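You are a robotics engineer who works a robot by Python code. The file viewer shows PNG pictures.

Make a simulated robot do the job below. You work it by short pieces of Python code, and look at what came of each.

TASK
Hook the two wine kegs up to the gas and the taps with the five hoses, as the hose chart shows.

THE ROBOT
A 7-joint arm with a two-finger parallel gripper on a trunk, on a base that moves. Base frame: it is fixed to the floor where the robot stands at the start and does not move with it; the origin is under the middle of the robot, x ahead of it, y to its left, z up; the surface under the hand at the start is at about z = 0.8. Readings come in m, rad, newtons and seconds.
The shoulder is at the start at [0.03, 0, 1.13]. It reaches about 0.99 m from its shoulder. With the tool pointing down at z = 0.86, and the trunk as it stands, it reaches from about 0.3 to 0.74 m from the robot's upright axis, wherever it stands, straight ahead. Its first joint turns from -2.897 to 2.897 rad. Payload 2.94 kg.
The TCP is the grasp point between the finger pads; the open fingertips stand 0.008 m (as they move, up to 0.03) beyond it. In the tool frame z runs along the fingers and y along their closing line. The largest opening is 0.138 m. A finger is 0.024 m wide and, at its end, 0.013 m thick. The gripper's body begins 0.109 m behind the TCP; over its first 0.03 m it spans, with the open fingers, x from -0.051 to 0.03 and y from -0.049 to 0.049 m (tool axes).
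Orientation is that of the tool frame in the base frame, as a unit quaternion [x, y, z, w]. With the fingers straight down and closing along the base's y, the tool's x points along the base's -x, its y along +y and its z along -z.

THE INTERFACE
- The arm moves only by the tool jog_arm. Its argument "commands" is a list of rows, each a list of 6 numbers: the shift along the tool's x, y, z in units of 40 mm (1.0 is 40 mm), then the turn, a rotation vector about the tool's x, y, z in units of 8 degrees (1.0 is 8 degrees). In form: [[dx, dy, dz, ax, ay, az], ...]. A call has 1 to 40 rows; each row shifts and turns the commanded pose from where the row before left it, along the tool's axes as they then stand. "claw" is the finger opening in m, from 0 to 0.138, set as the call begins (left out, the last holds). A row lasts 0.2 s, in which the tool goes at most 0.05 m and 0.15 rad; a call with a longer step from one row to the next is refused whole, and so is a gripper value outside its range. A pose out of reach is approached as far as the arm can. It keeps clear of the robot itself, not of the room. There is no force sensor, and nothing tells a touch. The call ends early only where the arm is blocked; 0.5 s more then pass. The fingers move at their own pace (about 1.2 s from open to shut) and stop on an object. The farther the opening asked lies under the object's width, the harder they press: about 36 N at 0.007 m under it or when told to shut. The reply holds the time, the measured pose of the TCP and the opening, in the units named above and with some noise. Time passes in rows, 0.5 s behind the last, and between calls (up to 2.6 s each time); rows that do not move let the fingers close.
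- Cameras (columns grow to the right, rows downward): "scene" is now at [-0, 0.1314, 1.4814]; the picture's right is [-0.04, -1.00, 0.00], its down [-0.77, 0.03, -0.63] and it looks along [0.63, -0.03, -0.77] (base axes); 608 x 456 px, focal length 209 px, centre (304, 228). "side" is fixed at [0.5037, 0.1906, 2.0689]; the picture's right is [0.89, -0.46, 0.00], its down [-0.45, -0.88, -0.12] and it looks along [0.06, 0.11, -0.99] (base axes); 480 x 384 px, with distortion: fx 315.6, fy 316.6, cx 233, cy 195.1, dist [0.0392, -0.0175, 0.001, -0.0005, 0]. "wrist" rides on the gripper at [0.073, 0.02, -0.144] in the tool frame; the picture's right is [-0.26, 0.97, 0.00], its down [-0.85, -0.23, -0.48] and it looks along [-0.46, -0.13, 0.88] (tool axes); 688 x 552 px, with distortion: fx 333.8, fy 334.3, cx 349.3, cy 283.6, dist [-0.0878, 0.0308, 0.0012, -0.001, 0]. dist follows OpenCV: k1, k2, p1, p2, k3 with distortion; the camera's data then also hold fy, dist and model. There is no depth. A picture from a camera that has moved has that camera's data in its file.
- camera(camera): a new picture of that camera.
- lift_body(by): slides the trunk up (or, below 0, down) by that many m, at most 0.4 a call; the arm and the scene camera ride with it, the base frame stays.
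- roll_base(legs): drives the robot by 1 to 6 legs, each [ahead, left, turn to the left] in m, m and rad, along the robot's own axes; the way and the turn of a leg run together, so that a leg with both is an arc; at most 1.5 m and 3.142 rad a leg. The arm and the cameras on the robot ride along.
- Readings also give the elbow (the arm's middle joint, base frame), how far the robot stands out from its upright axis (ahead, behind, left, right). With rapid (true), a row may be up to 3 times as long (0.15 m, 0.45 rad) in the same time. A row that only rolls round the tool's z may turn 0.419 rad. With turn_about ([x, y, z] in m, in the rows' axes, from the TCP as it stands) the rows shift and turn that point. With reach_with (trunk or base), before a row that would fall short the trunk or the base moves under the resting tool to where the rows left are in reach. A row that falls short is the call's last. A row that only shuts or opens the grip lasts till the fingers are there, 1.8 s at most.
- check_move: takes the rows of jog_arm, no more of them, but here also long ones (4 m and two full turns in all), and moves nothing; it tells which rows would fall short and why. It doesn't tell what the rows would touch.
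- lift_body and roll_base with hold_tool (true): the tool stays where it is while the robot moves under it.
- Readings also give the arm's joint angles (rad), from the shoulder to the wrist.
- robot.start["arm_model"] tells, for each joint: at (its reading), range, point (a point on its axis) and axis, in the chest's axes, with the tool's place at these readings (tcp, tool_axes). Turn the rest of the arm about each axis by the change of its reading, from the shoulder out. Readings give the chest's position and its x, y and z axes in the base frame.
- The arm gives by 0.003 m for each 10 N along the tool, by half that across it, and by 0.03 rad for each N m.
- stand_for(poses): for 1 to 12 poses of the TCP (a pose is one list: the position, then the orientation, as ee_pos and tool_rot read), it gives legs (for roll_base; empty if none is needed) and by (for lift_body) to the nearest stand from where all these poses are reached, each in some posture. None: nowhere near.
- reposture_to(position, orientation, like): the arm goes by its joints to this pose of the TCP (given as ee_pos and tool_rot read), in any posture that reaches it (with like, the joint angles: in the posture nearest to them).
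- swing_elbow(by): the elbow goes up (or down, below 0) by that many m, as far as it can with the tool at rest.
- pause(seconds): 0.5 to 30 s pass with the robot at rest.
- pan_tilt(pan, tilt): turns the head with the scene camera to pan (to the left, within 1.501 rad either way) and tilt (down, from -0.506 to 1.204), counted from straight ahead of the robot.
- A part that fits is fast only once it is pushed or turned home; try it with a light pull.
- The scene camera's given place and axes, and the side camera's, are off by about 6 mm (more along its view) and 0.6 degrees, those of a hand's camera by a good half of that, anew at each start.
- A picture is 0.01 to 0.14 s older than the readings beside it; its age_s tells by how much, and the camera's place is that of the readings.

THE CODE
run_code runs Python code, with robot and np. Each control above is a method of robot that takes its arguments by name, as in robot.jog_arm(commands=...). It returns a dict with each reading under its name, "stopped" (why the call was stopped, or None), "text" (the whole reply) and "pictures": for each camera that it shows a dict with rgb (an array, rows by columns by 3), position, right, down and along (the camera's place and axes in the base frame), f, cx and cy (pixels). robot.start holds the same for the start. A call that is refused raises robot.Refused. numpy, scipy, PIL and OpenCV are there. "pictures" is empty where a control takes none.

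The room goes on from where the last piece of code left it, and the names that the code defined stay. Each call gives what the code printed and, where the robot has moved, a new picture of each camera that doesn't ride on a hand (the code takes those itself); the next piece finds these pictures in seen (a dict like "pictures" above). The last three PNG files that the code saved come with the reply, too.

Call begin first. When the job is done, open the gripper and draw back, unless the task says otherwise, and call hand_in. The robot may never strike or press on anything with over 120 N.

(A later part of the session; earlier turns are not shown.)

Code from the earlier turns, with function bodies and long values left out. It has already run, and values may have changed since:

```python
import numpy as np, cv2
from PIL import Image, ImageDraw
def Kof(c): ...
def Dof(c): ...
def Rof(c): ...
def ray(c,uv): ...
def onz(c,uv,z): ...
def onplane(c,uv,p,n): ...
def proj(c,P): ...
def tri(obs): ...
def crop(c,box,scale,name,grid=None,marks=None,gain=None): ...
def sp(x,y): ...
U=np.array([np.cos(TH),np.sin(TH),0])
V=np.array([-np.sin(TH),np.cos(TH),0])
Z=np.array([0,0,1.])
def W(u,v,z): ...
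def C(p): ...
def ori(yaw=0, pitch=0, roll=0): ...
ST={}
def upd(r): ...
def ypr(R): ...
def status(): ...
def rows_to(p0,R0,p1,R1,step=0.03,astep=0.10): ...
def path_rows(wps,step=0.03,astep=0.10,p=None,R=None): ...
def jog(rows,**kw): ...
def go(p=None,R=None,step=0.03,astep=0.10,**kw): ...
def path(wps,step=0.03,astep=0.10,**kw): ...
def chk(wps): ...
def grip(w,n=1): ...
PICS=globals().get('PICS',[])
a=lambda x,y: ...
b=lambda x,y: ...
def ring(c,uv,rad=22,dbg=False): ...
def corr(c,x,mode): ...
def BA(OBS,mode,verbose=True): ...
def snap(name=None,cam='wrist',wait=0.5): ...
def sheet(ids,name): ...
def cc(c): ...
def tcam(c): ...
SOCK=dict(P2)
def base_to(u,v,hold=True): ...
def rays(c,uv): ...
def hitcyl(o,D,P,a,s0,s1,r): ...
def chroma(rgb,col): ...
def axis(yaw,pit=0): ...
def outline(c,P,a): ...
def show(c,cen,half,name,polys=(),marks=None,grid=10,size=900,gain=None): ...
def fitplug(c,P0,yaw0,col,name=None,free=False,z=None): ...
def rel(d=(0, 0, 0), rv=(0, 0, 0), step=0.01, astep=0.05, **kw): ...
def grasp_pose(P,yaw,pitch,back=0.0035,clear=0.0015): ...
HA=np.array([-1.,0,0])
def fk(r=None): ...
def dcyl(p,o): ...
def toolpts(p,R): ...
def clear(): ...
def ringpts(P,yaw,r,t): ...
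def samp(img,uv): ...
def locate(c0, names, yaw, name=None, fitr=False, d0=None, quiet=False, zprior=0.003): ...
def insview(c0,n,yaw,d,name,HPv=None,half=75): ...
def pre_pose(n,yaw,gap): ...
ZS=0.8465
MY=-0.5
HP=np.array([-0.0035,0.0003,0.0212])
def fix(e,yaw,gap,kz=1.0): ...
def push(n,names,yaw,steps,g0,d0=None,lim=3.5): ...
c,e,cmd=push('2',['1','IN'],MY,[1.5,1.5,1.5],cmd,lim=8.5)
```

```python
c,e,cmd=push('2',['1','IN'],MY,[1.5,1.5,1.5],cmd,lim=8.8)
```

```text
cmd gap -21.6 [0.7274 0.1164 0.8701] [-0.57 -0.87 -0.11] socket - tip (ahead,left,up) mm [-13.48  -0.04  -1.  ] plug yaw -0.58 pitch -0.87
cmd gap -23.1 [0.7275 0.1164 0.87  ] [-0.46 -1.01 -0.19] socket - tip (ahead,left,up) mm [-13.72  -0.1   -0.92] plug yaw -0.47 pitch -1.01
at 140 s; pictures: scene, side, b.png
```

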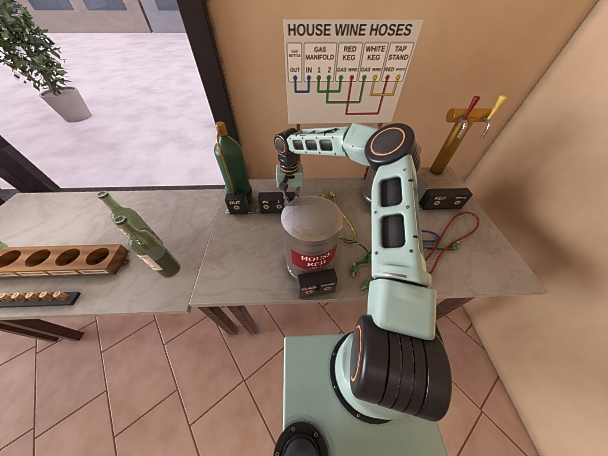

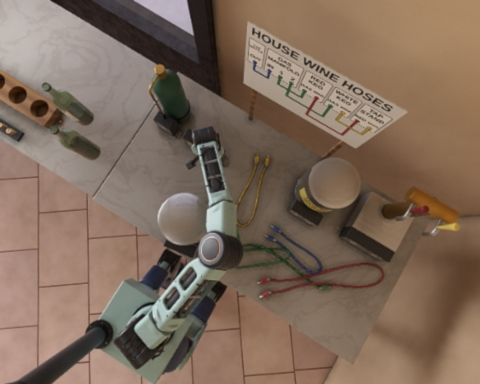

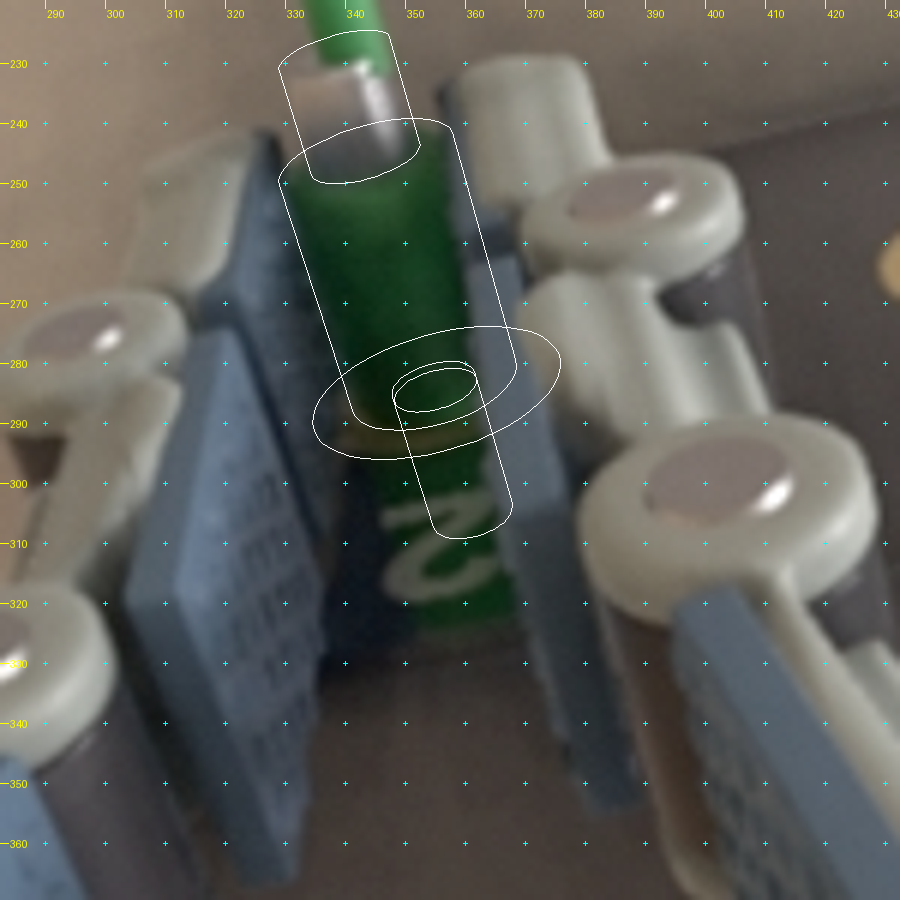

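```python
c,e,cmd=push('2',['1','IN'],MY,[-8,-2,-2],cmd,lim=20)
```

```text
cmd gap -15.1 [0.7271 0.1163 0.8697] [-0.47 -0.03 -0.11] socket - tip (ahead,left,up) mm [-13.79  -0.11  -1.03] plug yaw -0.47 pitch -0.03
cmd gap -13.1 [0.727  0.1164 0.8696] [-0.58  0.08 -0.14] socket - tip (ahead,left,up) mm [-13.7   -0.09  -1.02] plug yaw -0.58 pitch 0.08
cmd gap -11.1 [0.727  0.1163 0.8695] [-0.47  0.36  0.02] socket - tip (ahead,left,up) mm [-13.82  -0.11  -0.93] plug yaw -0.47 pitch 0.36
at 144 s; pictures: scene, side, b.png
```

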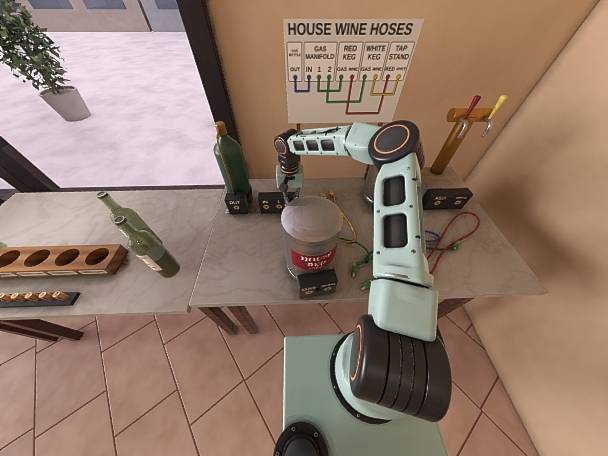

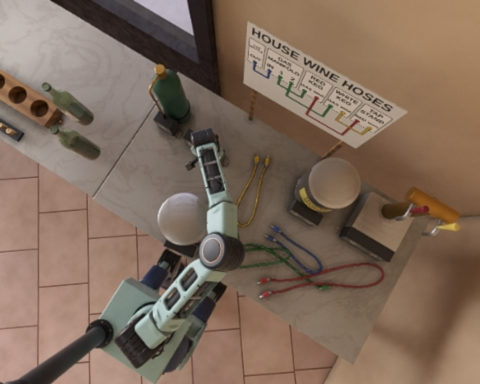

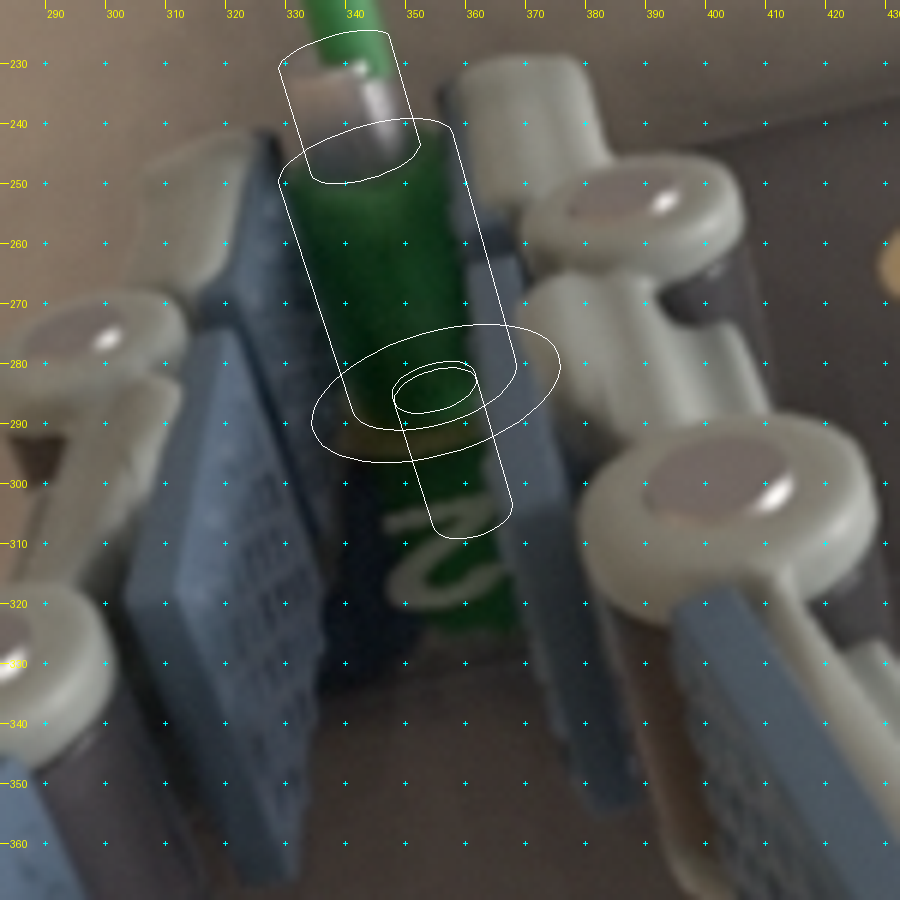

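```python
rel(axis(MY)*0.004,step=0.002)
grip(0.032,2)
rel(Z*0.06,step=0.015); status()
c=snap(); show(c,proj(cc(c),SOCK['2']-U*0.02),70,'a.png',gain=0.8)
go(W(0.68,0.0,1.10),ori(0,0)); grip(0.138); status(); clear()
go(W(0.58,-0.25,1.08),ori(0,0)); status()
c=snap('b.png')
```

```text
t 146.5 uvz [0.7282 0.1184 0.9276] ypr [-0.58 -0.03 -0.11] w 0.0323 q [0.311, 1.129, 1.114, 1.283, -0.997, 1.309, 0.791] elb [ 0.466 -0.103  1.274] base [0.108, 0.0343, 0.554] trunk [-0.351, 0.103]
err (array([ 0.0007, -0.0033, -0.0009]), array([-0.1102, -0.0315, -0.1482]))
t 150.1 uvz [ 0.6806 -0.0035  1.099 ] ypr [0.15 0.03 0.11] w 0.1382 q [0.67, 0.834, 1.312, 1.374, -0.796, 1.515, 0.572] elb [ 0.372 -0.175  1.367] base [0.108, 0.0343, 0.554] trunk [-0.351, 0.103]
t 152.4 uvz [ 0.5781 -0.2494  1.0804] ypr [0.15 0.06 0.22] w 0.1382 q [1.353, 0.827, 1.449, 1.618, -0.822, 1.449, 0.161] elb [ 0.229 -0.283  1.371] base [0.108, 0.0343, 0.554] trunk [-0.351, 0.103]
at 153 s; pictures: scene, side, a.png, b.png
```

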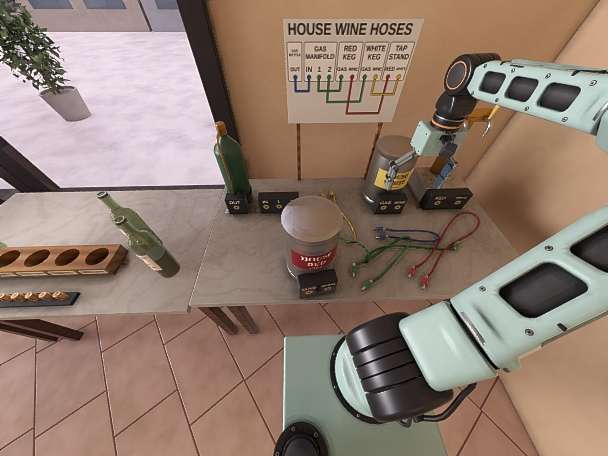

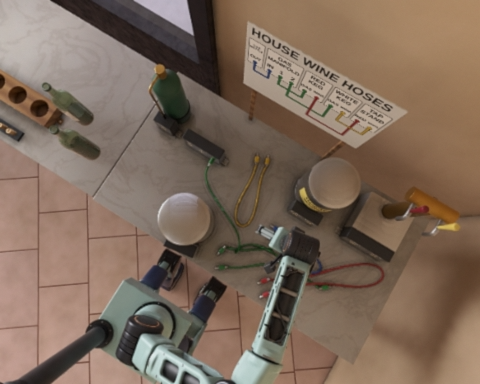

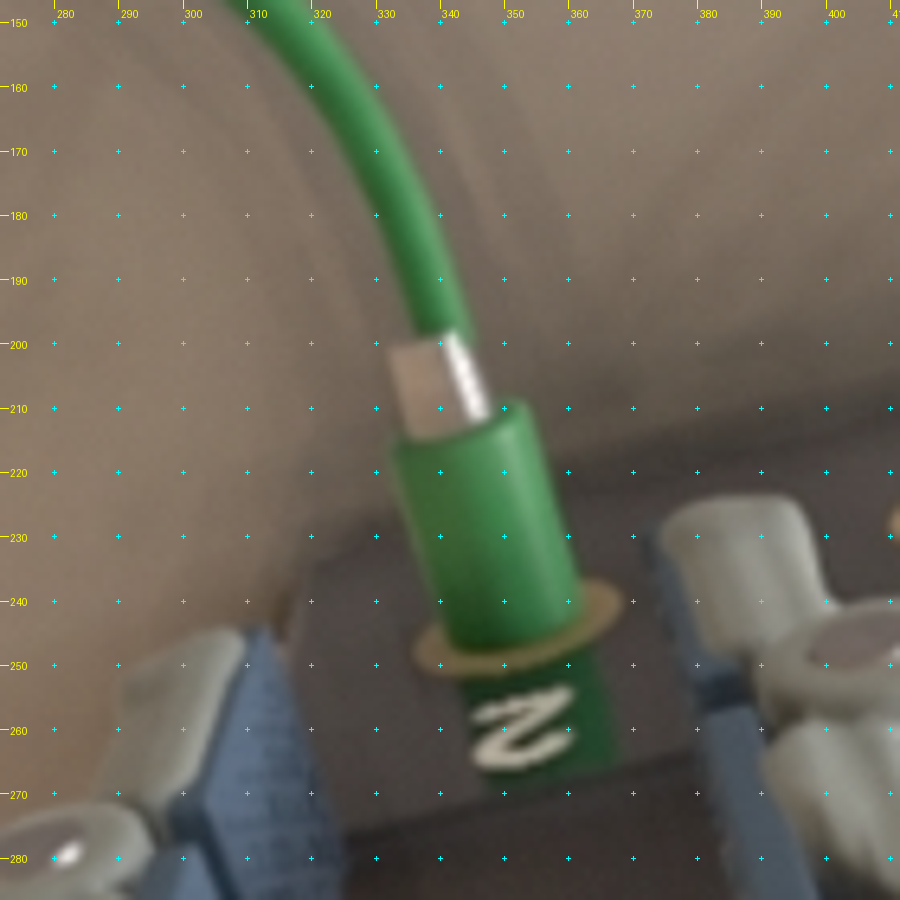

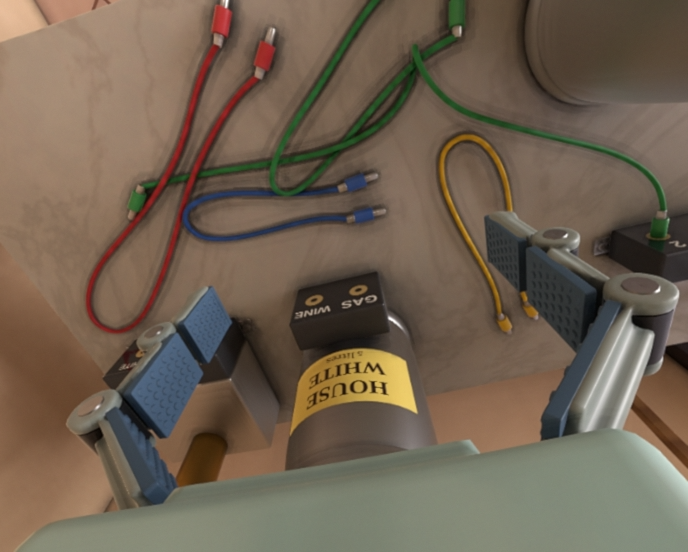

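```python
def topdown(cs,name,u0=0.33,u1=0.93,v0=-0.75,v1=0.47,s=1200,z=0.807):
    uu,vv=np.meshgrid(np.linspace(u1,u0,int((u1-u0)*s)),np.linspace(v1,v0,int((v1-v0)*s)),indexing='ij')
    P=uu[...,None]*U+vv[...,None]*V+Z*z; out=np.zeros(uu.shape+(3,),np.uint8)
    for c in cs:
        k=cc(c) if c.get('cam')=='wrist' else c
        Q=(P.reshape(-1,3)-k['position'])@Rof(k); x=Q[:,0]/Q[:,2]; y=Q[:,1]/Q[:,2]; r2=x*x+y*y; D=Dof(k); f=1+D[0]*r2+D[1]*r2*r2
        px=(k['f']*(x*f+2*D[2]*x*y+D[3]*(r2+2*x*x))+k['cx']).reshape(uu.shape).astype(np.float32); py=(k.get('fy',k['f'])*(y*f+D[2]*(r2+2*y*y)+2*D[3]*x*y)+k['cy']).reshape(uu.shape).astype(np.float32)
        im=cv2.remap(k['rgb'],px,py,cv2.INTER_CUBIC); ok=(px>0)&(px<k['rgb'].shape[1]-1)&(py>0)&(py<k['rgb'].shape[0]-1)&(Q[:,2].reshape(uu.shape)>0)
        out[ok]=im[ok]
    im=Image.fromarray(out); d=ImageDraw.Draw(im)
    for u in np.arange(np.ceil(u0*20)/20,u1,0.05):
        d.text((2,(u1-u)*s-5),'%.2f'%u,fill=(255,255,0))
        for v in np.arange(np.ceil(v0*20)/20,v1,0.05):
            X,Y=(v1-v)*s,(u1-u)*s; d.line([(X-2,Y),(X+2,Y)],fill=(0,255,255)); d.line([(X,Y-2),(X,Y+2)],fill=(0,255,255))
    for v in np.arange(np.ceil(v0*20)/20,v1,0.05): d.text(((v1-v)*s-12,2),'%.2f'%v,fill=(255,255,0))
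    im.save(name)
topdown([c],'c.png',v1=0.2,s=1500)
P,yw=fitplug(c,onz(cc(c),(365,215),0.809),85,'b')
pg,Rg=grasp_pose(P,yw,12)
grip(0.03)
wp=[(pg+Z*0.12,Rg),(pg+Z*0.03,Rg)]; chk(wp); path(wp); status(); clear()
c=snap('b.png'); P,yw=fitplug(c,P,yw,'b','a.png')
```

```text
plug [ 0.6322 -0.2405  0.8092] yaw 89.4 pit 0.0 loss 27.6 in tool [-0.0543  0.0078  0.271 ]
every row is in reach
t 158.5 uvz [ 0.6326 -0.2482  0.8634] ypr [89.39 11.9   0.38] w 0.0301 q [1.232, 1.429, 1.408, 1.506, -1.211, 1.375, -1.351] elb [ 0.288 -0.353  1.176] base [0.108, 0.0343, 0.554] trunk [-0.351, 0.103]
  clear whitekeg forearm 0.079 wrist 0.069 hand 0.069
plug [ 0.6327 -0.2413  0.8092] yaw 88.2 pit 0.0 loss 236.8 in tool [ 0.004  -0.0004  0.0549]
at 159 s; pictures: scene, side, c.png, b.png, a.png
```

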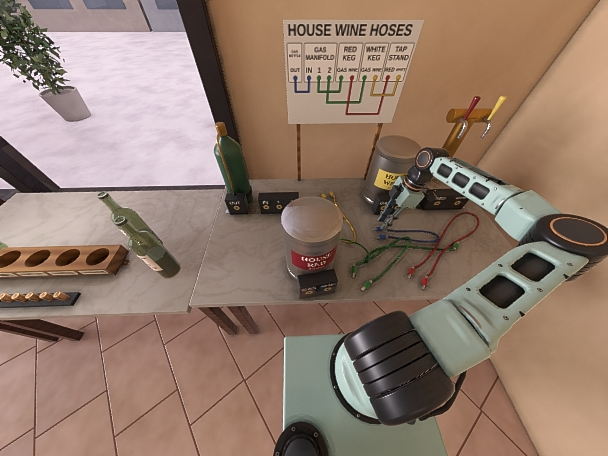

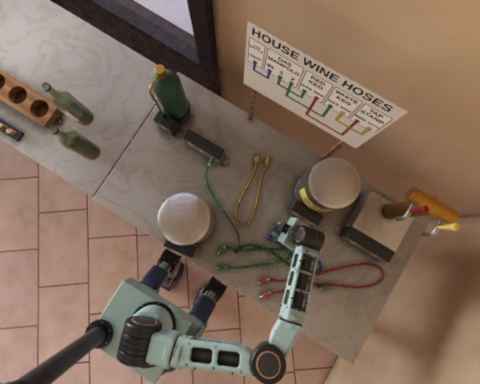

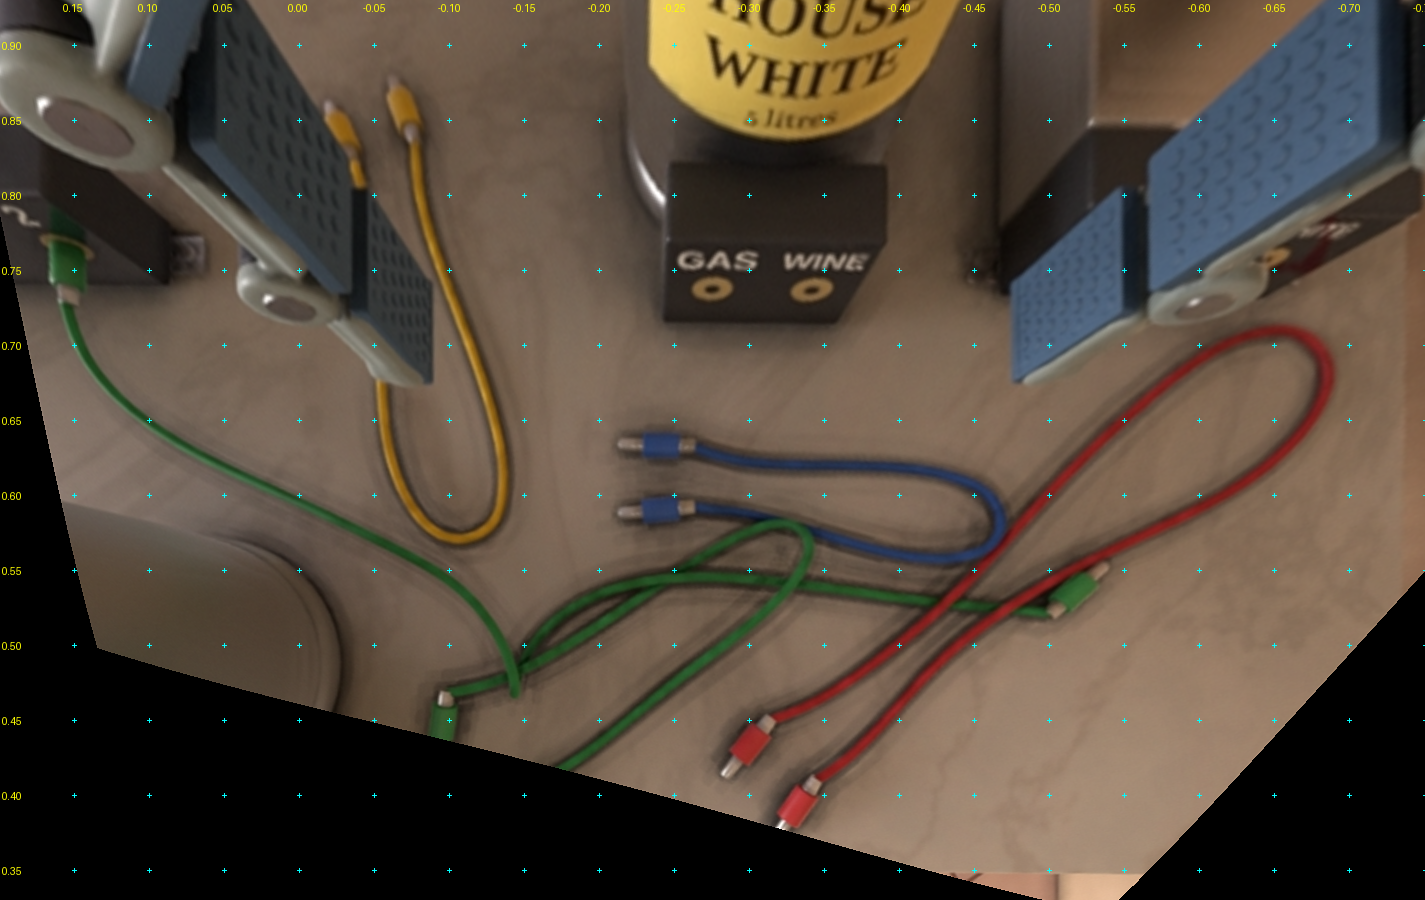

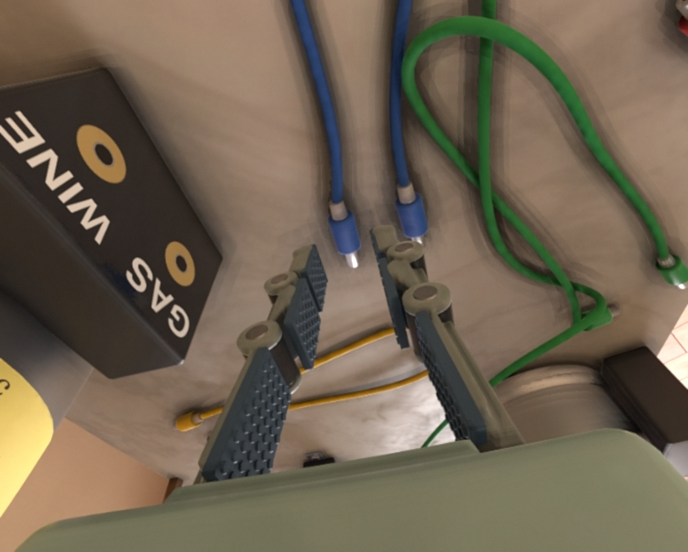

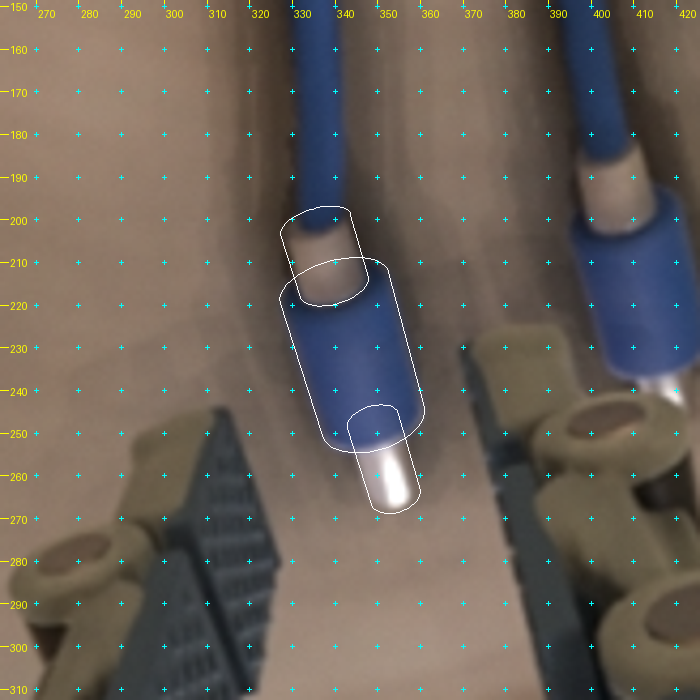

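```python
def pick(P,yw,pitch,col,lift=0.04,clear_=0.001,back=0.0035):
    global HP,HA
    pg,Rg=grasp_pose(P,yw,pitch,back=back,clear=clear_)
    go(pg,Rg,step=0.008); zs=[ST['p'][2]]; c=snap(); zs.append(ST['p'][2]); status()
    P,yw=fitplug(c,P,yw,col,'a.png',z=P[2])
    grip(0.0,2); zs.append(ST['p'][2]); status()
    HP=c['R'].T@(P-c['p']); HP[1]=0.0003; HA=c['R'].T@axis(yw); HA[1]=0; HA/=np.linalg.norm(HA)
    rel(Z*lift,step=0.01); zs.append(ST['p'][2]-lift); ch=snap(); status()
    print('z readings',np.round(zs,4),'HP',HP,'HA',HA)
    show(ch,(345,270),65,'b.png',outline(tcam(ch),HP,HA),gain=0.8)
    return ch
ch=pick(P,yw,12,'b')
```

```text
t 160.5 uvz [ 0.6312 -0.2514  0.8318] ypr [88.42 11.93 -0.04] w 0.0301 q [1.237, 1.478, 1.377, 1.511, -1.26, 1.328, -1.339] elb [ 0.286 -0.36   1.159] base [0.108, 0.0343, 0.554] trunk [-0.351, 0.103]
plug [ 0.6325 -0.2413  0.8092] yaw 88.3 pit 0.0 loss 587.3 in tool [-0.0052 -0.001   0.0242]
t 161.5 uvz [ 0.6315 -0.2515  0.8308] ypr [88.34 12.31 -0.21] w 0.016 q [1.239, 1.482, 1.377, 1.508, -1.255, 1.328, -1.346] elb [ 0.287 -0.355  1.16 ] base [0.108, 0.0343, 0.554] trunk [-0.351, 0.103]
t 163.3 uvz [ 0.6323 -0.2508  0.8703] ypr [88.34 12.31 -0.21] w 0.016 q [1.244, 1.419, 1.412, 1.508, -1.196, 1.368, -1.347] elb [ 0.281 -0.358  1.181] base [0.108, 0.0343, 0.554] trunk [-0.351, 0.103]
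z readings [0.8318 0.8318 0.8308 0.8306] HP [-0.0052  0.0003  0.0242] HA [-0.9784  0.      0.2067]
at 163 s; pictures: scene, side, a.png, b.png
```

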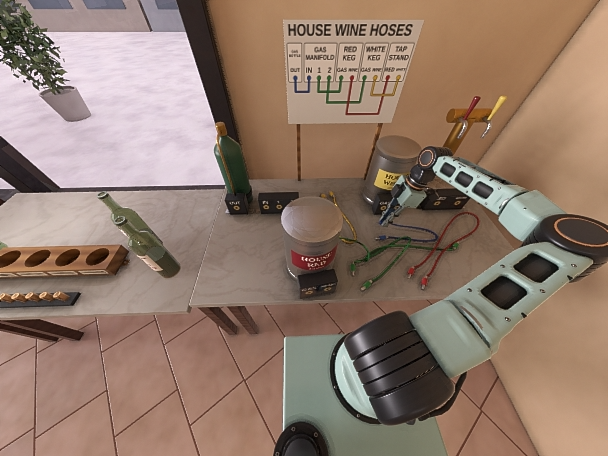

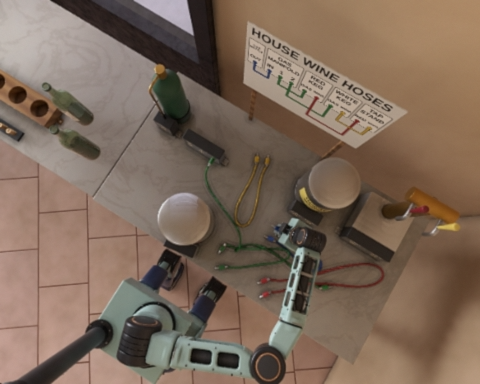

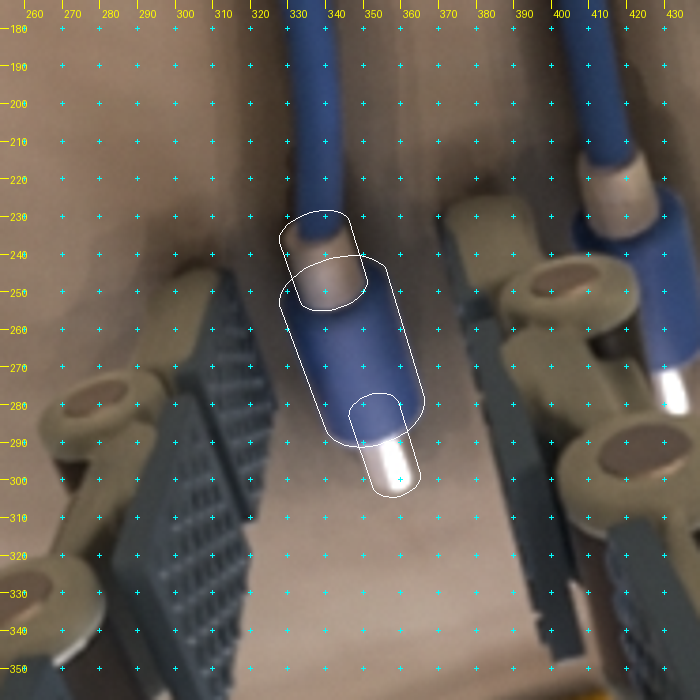

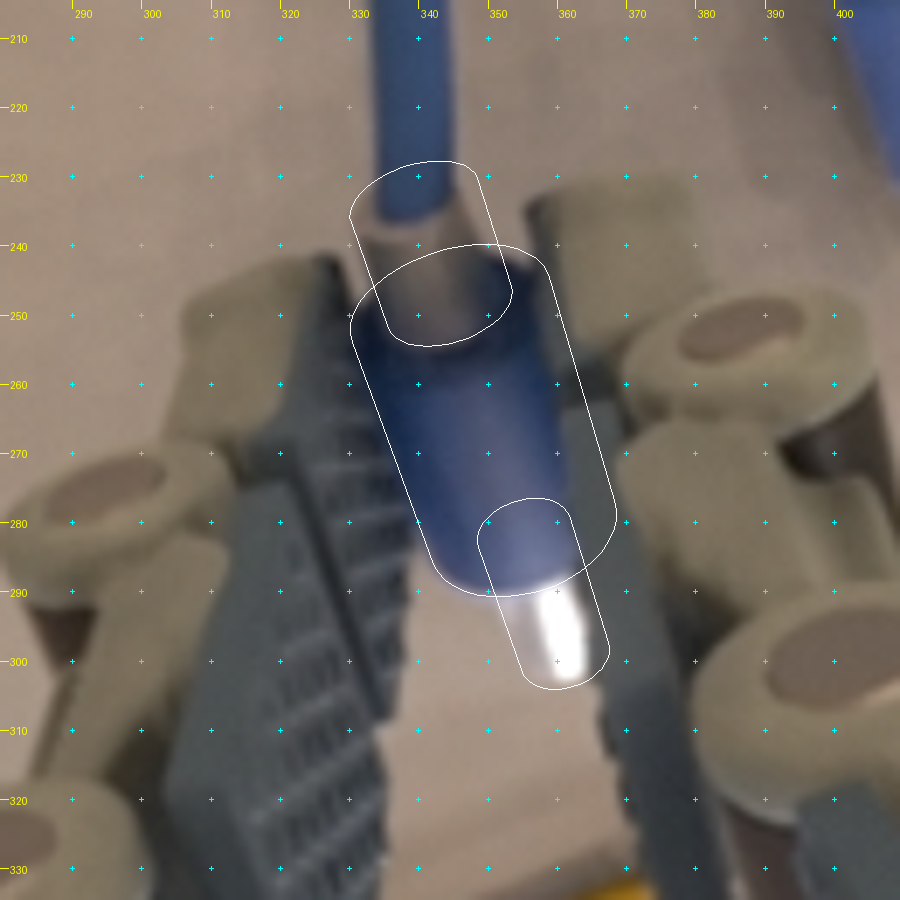

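```python
go(W(0.62,-0.27,1.05),ori(60,12),step=0.02); status()
upd(robot.swing_elbow(by=0.12)); upd(robot.lift_body(by=0.08,hold_tool=True)); status()
wp=[(W(0.62,-0.25,1.20),ori(40,12)),(W(0.62,-0.22,1.37),ori(20,20))]; chk(wp); path(wp,step=0.02); status()
c=snap('a.png',wait=1.5)
```

```text
t 165.8 uvz [ 0.62   -0.2706  1.0514] ypr [59.83 12.01  0.14] w 0.016 q [1.347, 1.141, 1.6, 1.487, -0.983, 1.503, -0.894] elb [ 0.245 -0.341  1.28 ] base [0.108, 0.0343, 0.554] trunk [-0.351, 0.103]
t 169.4 uvz [ 0.6205 -0.2702  1.0496] ypr [59.92 12.1   0.22] w 0.016 q [1.141, 0.775, 0.873, 1.583, -0.422, 1.021, -1.267] elb [ 0.274 -0.264  1.451] base [0.108, 0.0343, 0.554] trunk [-0.431, 0.023]
every row is in reach
err (array([-0.0007,  0.0037, -0.002 ]), array([ 0.5514,  0.1682, -0.079 ]))
t 173.2 uvz [ 0.6193 -0.2163  1.368 ] ypr [19.89 19.83 -0.55] w 0.016 q [1.197, 0.276, 0.925, 1.285, -0.012, 1.407, -0.679] elb [ 0.206 -0.13   1.55 ] base [0.108, 0.0343, 0.554] trunk [-0.431, 0.023]
at 175 s; pictures: scene, side, a.png
```

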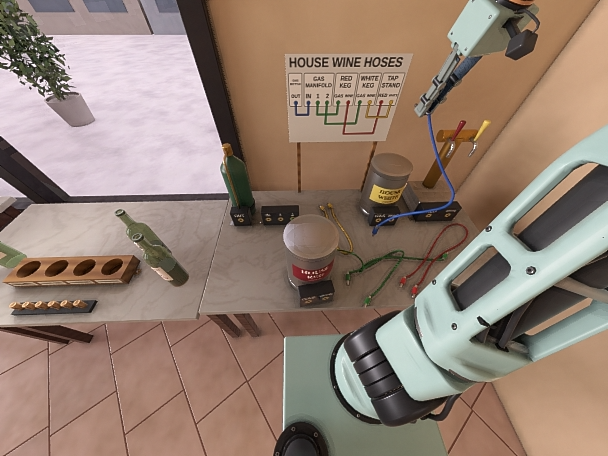

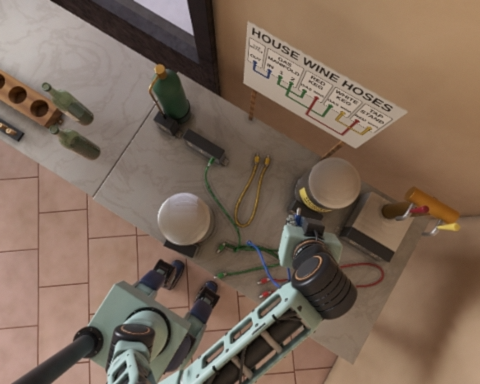

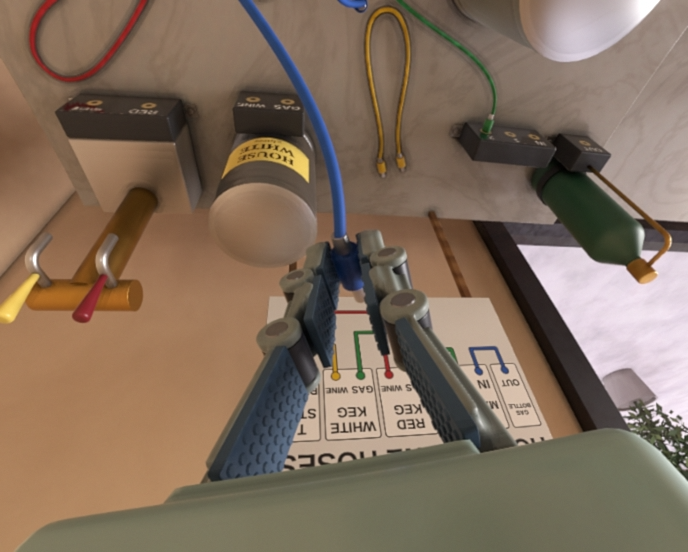

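```python
crop(seen['scene'],(330,90,490,260),6,'a.png',grid=10); crop(seen['side'],(210,190,340,310),7,'b.png',grid=10)
P,e=tri([(seen['scene'],(375,231)),(seen['side'],(248,244)),(cc(c),(361,5))]); print(C(P),e)
```

```text
[ 0.5396 -0.1677  1.0023] [array([1.7, 0.6]), array([ 3. , -3.4]), array([  8.2, -12.2])]
at 175 s; pictures: a.png, b.png
```

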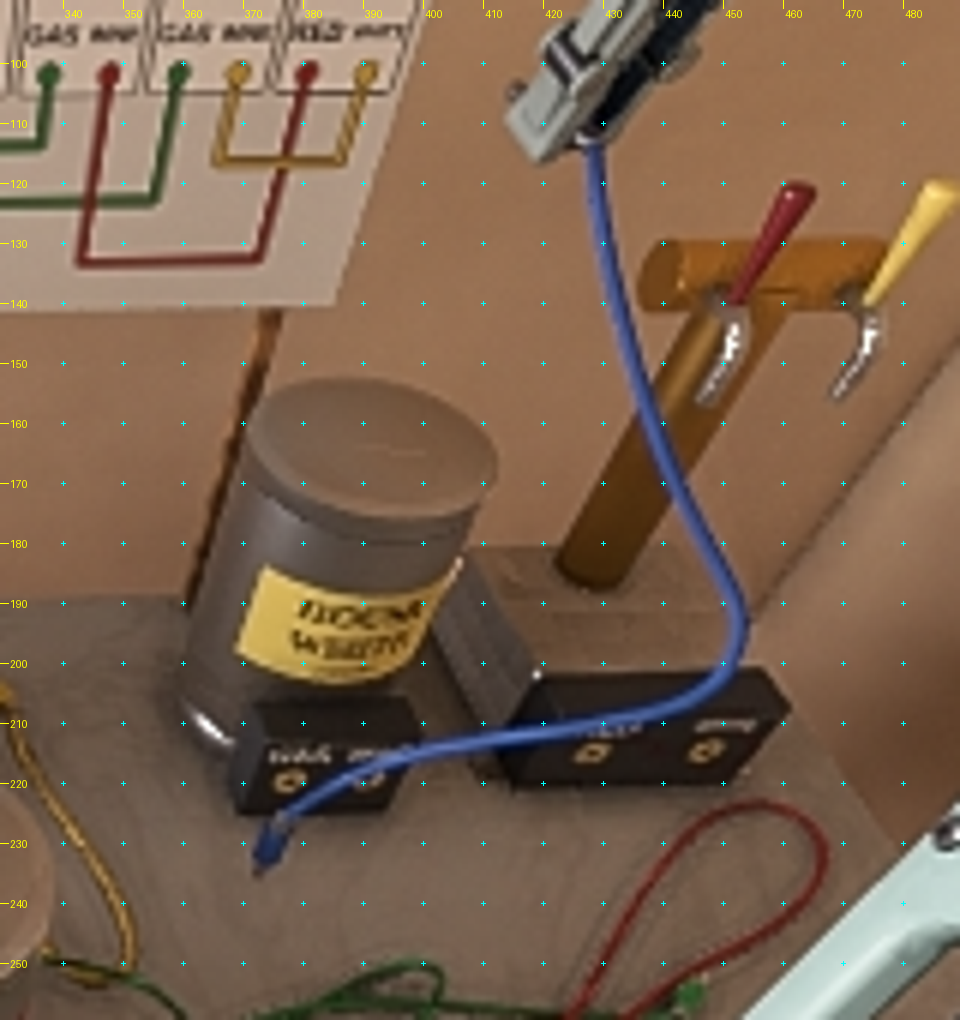

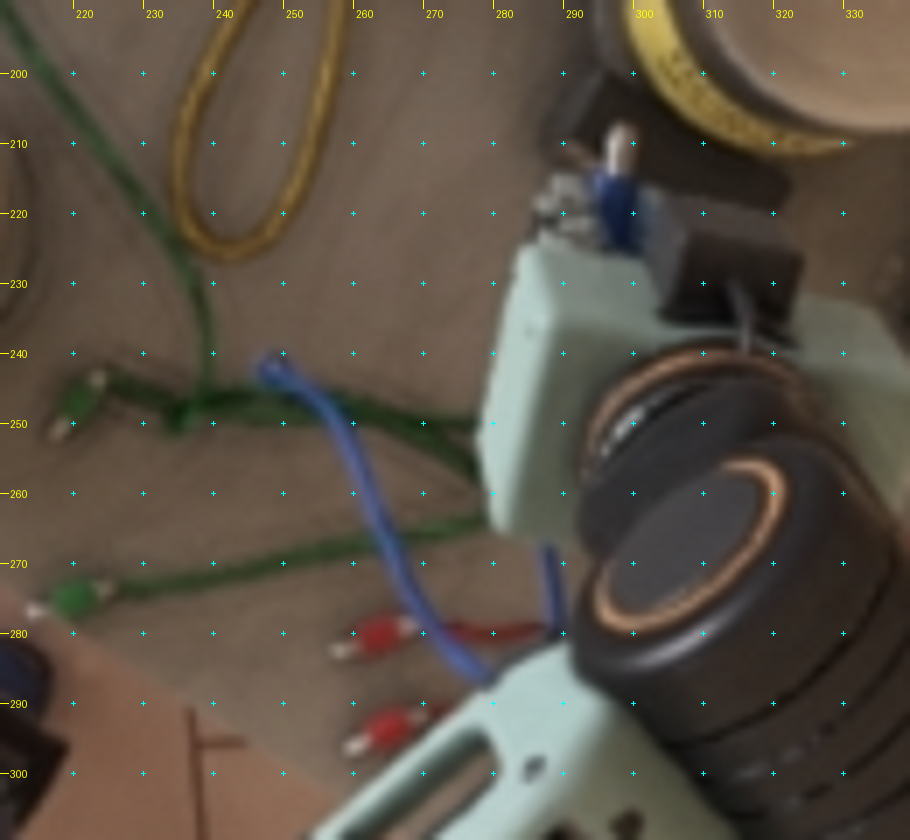

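```python
P,e=tri([(seen['scene'],(374,230)),(seen['side'],(248,242))]); print(C(P),e)
wp=[(W(0.62,-0.15,1.50),ori(10,30)),(W(0.63,0.25,1.50),ori(0,30))]; chk(wp); path(wp,step=0.02); status()
base_to(0.11,0.08)
c=snap('a.png',wait=1.5)
```

```text
[ 0.5325 -0.1567  1.0186] [array([1.3, 0.4]), array([-0.7, -1.2])]
every row is in reach
err (array([0.0002, 0.0005, 0.0031]), array([0.0301, 0.0905, 0.1641]))
t 183.6 uvz [0.6302 0.2505 1.5031] ypr [-0.16 29.91  0.06] w 0.016 q [-0.264, 0.48, 0.97, 0.649, -0.883, 1.787, 0.735] elb [0.309 0.042 1.52 ] base [0.108, 0.0343, 0.554] trunk [-0.431, 0.023]
t 186.7 uvz [0.6308 0.2485 1.5035] ypr [-0.16 29.91  0.06] w 0.016 q [0.318, 0.26, 1.11, 0.986, -0.567, 1.595, 0.583] elb [0.254 0.074 1.555] base [0.0483, 0.1248, 0.55] trunk [-0.431, 0.022]
base uv [0.107  0.0804 0.    ] [0.544, 0.283, 0.283, 0.283]
at 188 s; pictures: scene, side, a.png
```

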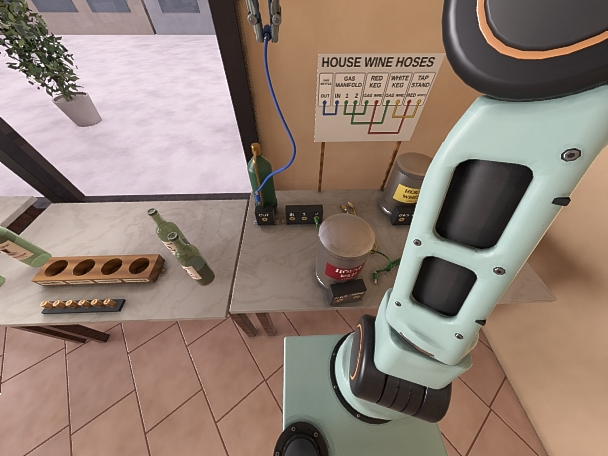

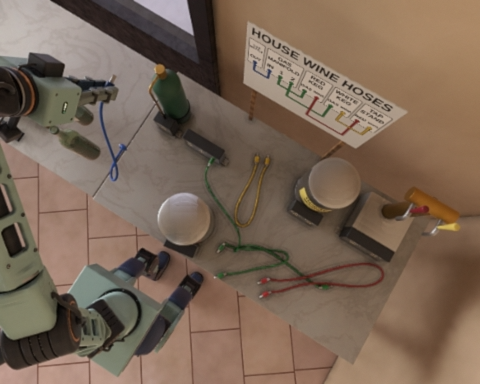

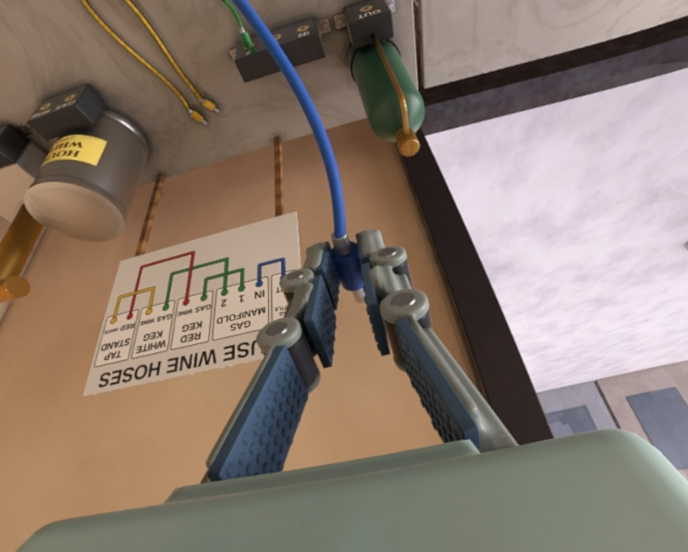

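```python
wp=[(W(0.62,0.27,1.30),ori(0,15)),(W(0.62,0.27,1.15),ori(0,12))]; chk(wp); path(wp,step=0.02); status()
upd(robot.lift_body(by=-0.08,hold_tool=True))
wp=[(W(0.65,0.24,1.03),ori(0,12)),(W(0.68,0.227,0.95),ori(0,12))]; chk(wp); path(wp,step=0.012); status(); clear()
c=snap('a.png',wait=1.0)
```

```text
every row is in reach
t 192.7 uvz [0.6199 0.2701 1.148 ] ypr [-0.27 11.95  0.07] w 0.016 q [0.33, 0.454, 0.988, 1.758, -0.585, 1.012, 0.859] elb [0.312 0.046 1.526] base [0.0483, 0.1249, 0.55] trunk [-0.431, 0.022]
every row is in reach
t 198.9 uvz [0.6793 0.2288 0.9511] ypr [ 0.45 11.85  0.03] w 0.016 q [0.279, 0.71, 0.813, 1.731, -0.805, 0.831, 0.88] elb [0.392 0.032 1.386] base [0.0483, 0.1249, 0.55] trunk [-0.351, 0.102]
at 200 s; pictures: scene, side, a.png
```

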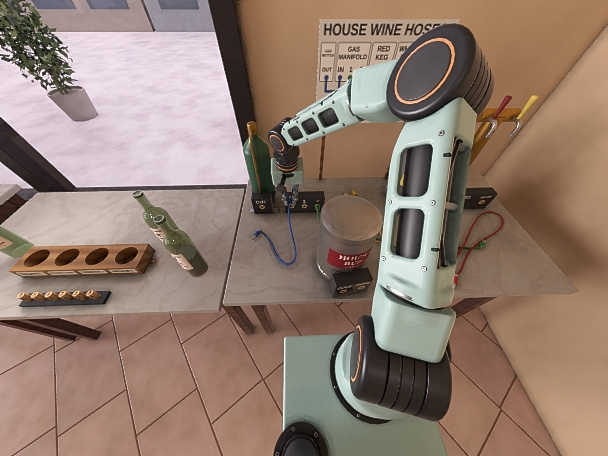

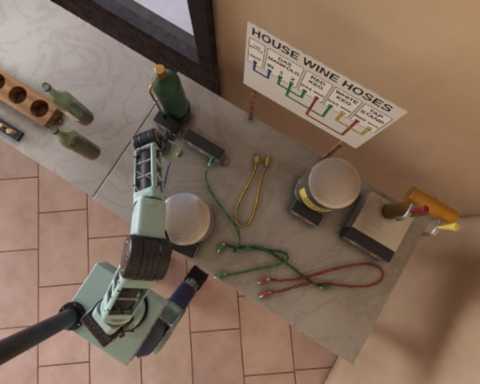

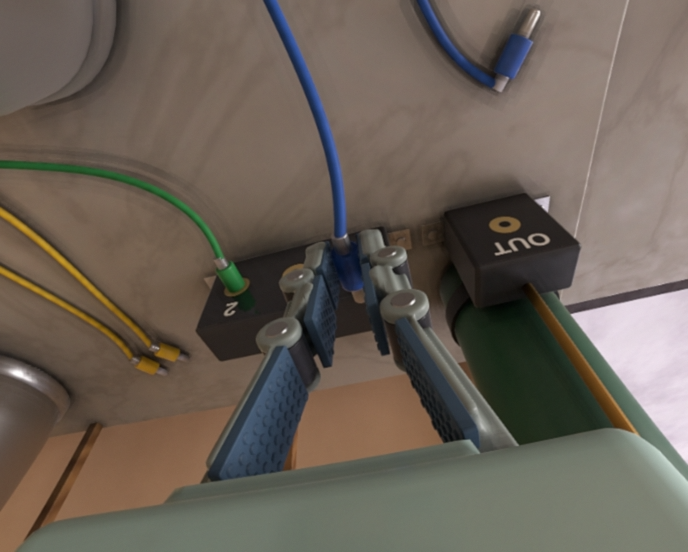

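```python
SOCK['OUT'][2]=ZS
from scipy.optimize import least_squares
def relcal(ref,other,yaw,ids):
    # offset of 'other' against 'ref' rings, same height assumed
    out=[]
    for i in ids:
        c=PICS[i]; d=locate(c,ref,yaw,quiet=True)
        if d is None: continue
        d2=locate(c,[other],yaw,quiet=True,d0=d,zprior=1e-5); out.append(C(d2-d)); print(i,(C(d)*1e3).round(1),(out[-1]*1e3).round(2))
    return W(*np.median(out,0))
SOCK['OUT']=SOCK['OUT']+relcal(['IN','1'],'OUT',MY,[3,6,7]); print(C(SOCK['OUT']))
p,R=pre_pose('IN',MY,0.014); print(C(p))
path([(p+Z*0.04-U*0.005,R),(p,R)],step=0.012); status(); clear()
c=snap('a.png'); d=locate(c,['OUT','IN','1'],MY); e=insview(c,'IN',MY,d,'b.png')
```

```text
3 [-1.1 -0.1  0.1] [-0.33 -0.43  0.  ]
6 [ 0.1 -0.3 -0. ] [-0.56 -0.28  0.  ]
7 [-1.  1. -0.] [-0.49 -0.51  0.  ]
[0.7454 0.3515 0.8465]
[0.6926 0.2272 0.8691]
t 202.2 uvz [0.6922 0.2277 0.8688] ypr [-0.66 11.86 -0.22] w 0.016 q [0.192, 0.857, 0.689, 1.705, -0.934, 0.714, 0.984] elb [0.428 0.047 1.347] base [0.0483, 0.1249, 0.55] trunk [-0.351, 0.102]
locate d(uvz mm) [-1.87 -0.49  0.93] r 0.01210 n {'OUT': 72, 'IN': 38, '1': 0} rms 0.20
socket - tip (ahead,left,up) mm [12.68 -0.93  1.68] plug yaw -0.66 pitch -0.07
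at 203 s; pictures: scene, side, a.png, b.png
```

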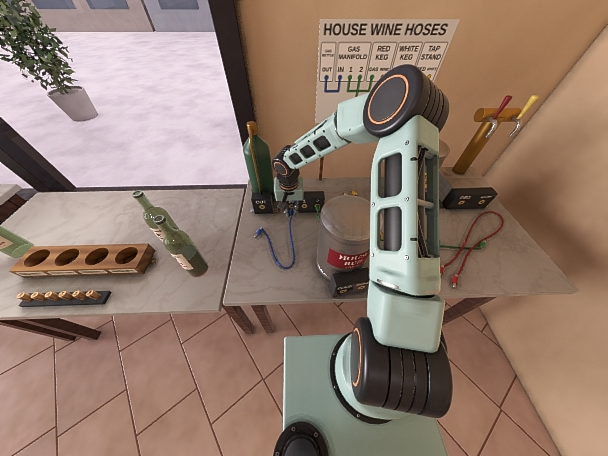

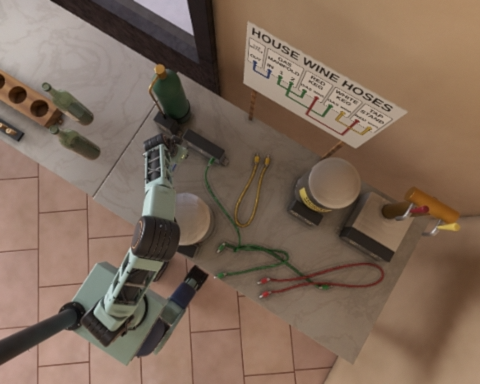

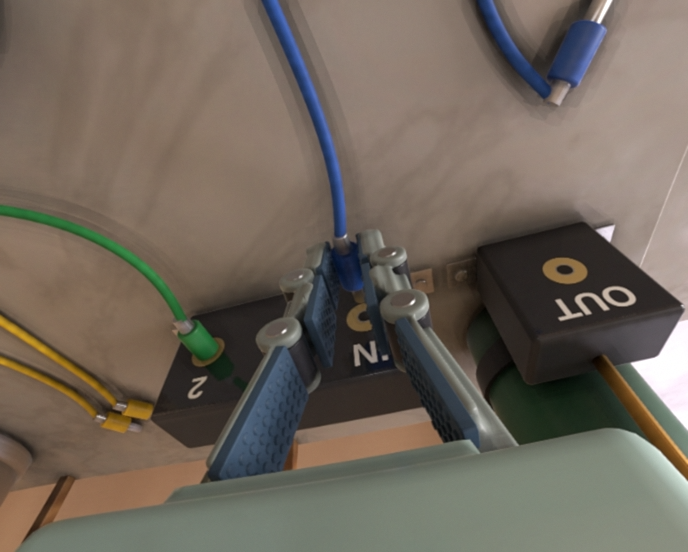

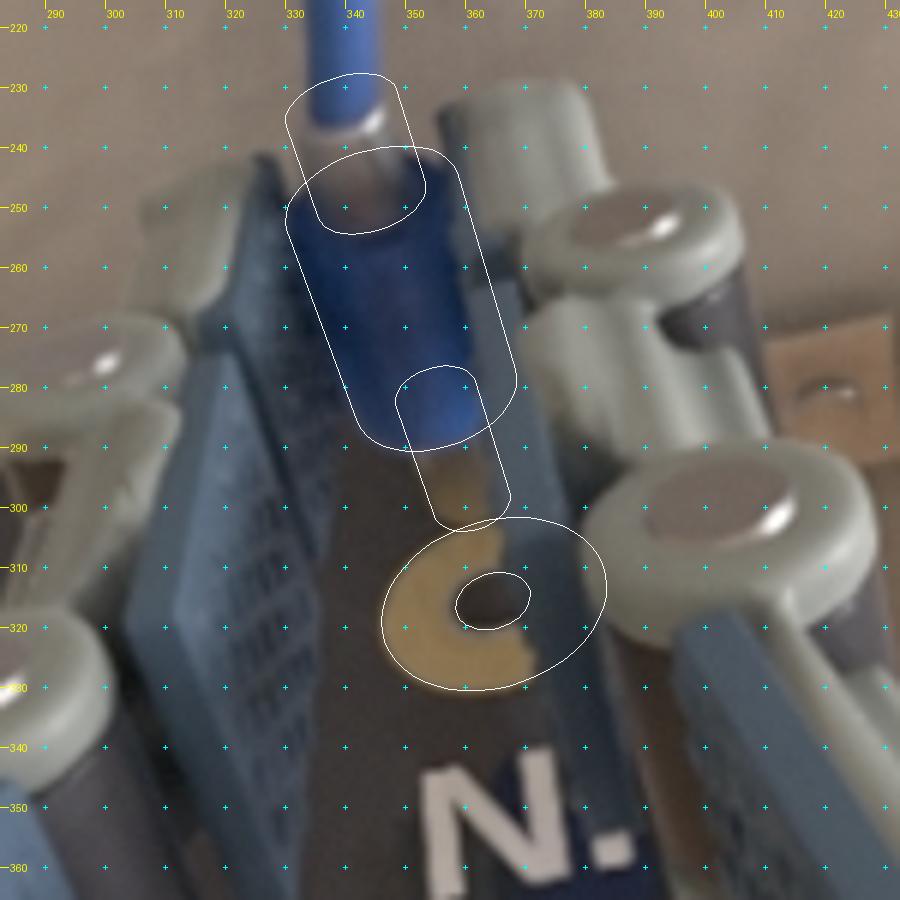

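```python
fix(e+np.array([0,0.0001,0.0002]),MY,0.003); status()
c=snap(); d=locate(c,['OUT','IN'],MY); e=insview(c,'IN',MY,d,'a.png')
if abs(e[1])<0.001 and abs(e[2])<0.0013:
    rel(axis(MY+90)*e[1]*0.7)
    c,e,cmd=push('IN',['OUT','IN'],MY,[5,4,4],e[0]*1e3)
```

```text
t 203.4 uvz [0.7036 0.2267 0.8696] ypr [-0.55 11.74 -0.2 ] w 0.016 q [0.192, 0.873, 0.693, 1.667, -0.922, 0.735, 0.956] elb [0.431 0.041 1.343] base [0.0483, 0.1249, 0.55] trunk [-0.351, 0.102]
locate d(uvz mm) [ 0.16 -0.79  0.34] r 0.01210 n {'OUT': 72, 'IN': 33} rms 0.15
socket - tip (ahead,left,up) mm [ 3.3  -0.34 -0.22] plug yaw -0.66 pitch -0.07
cmd gap -1.7 [0.7064 0.2272 0.8709] [-0.66 11.86 -0.22] socket - tip (ahead,left,up) mm [-1.05 -0.16 -0.81] plug yaw -0.66 pitch -0.07
cmd gap -5.7 [0.7106 0.2276 0.8688] [-0.65 11.67 -0.05] socket - tip (ahead,left,up) mm [-4.76  0.11  0.83] plug yaw -0.65 pitch -0.26
cmd gap -9.7 [0.711  0.2271 0.8684] [-0.64 11.45  0.02] socket - tip (ahead,left,up) mm [-6.44  0.15  1.03] plug yaw -0.64 pitch -0.48
at 208 s; pictures: scene, side, a.png, b.png
```

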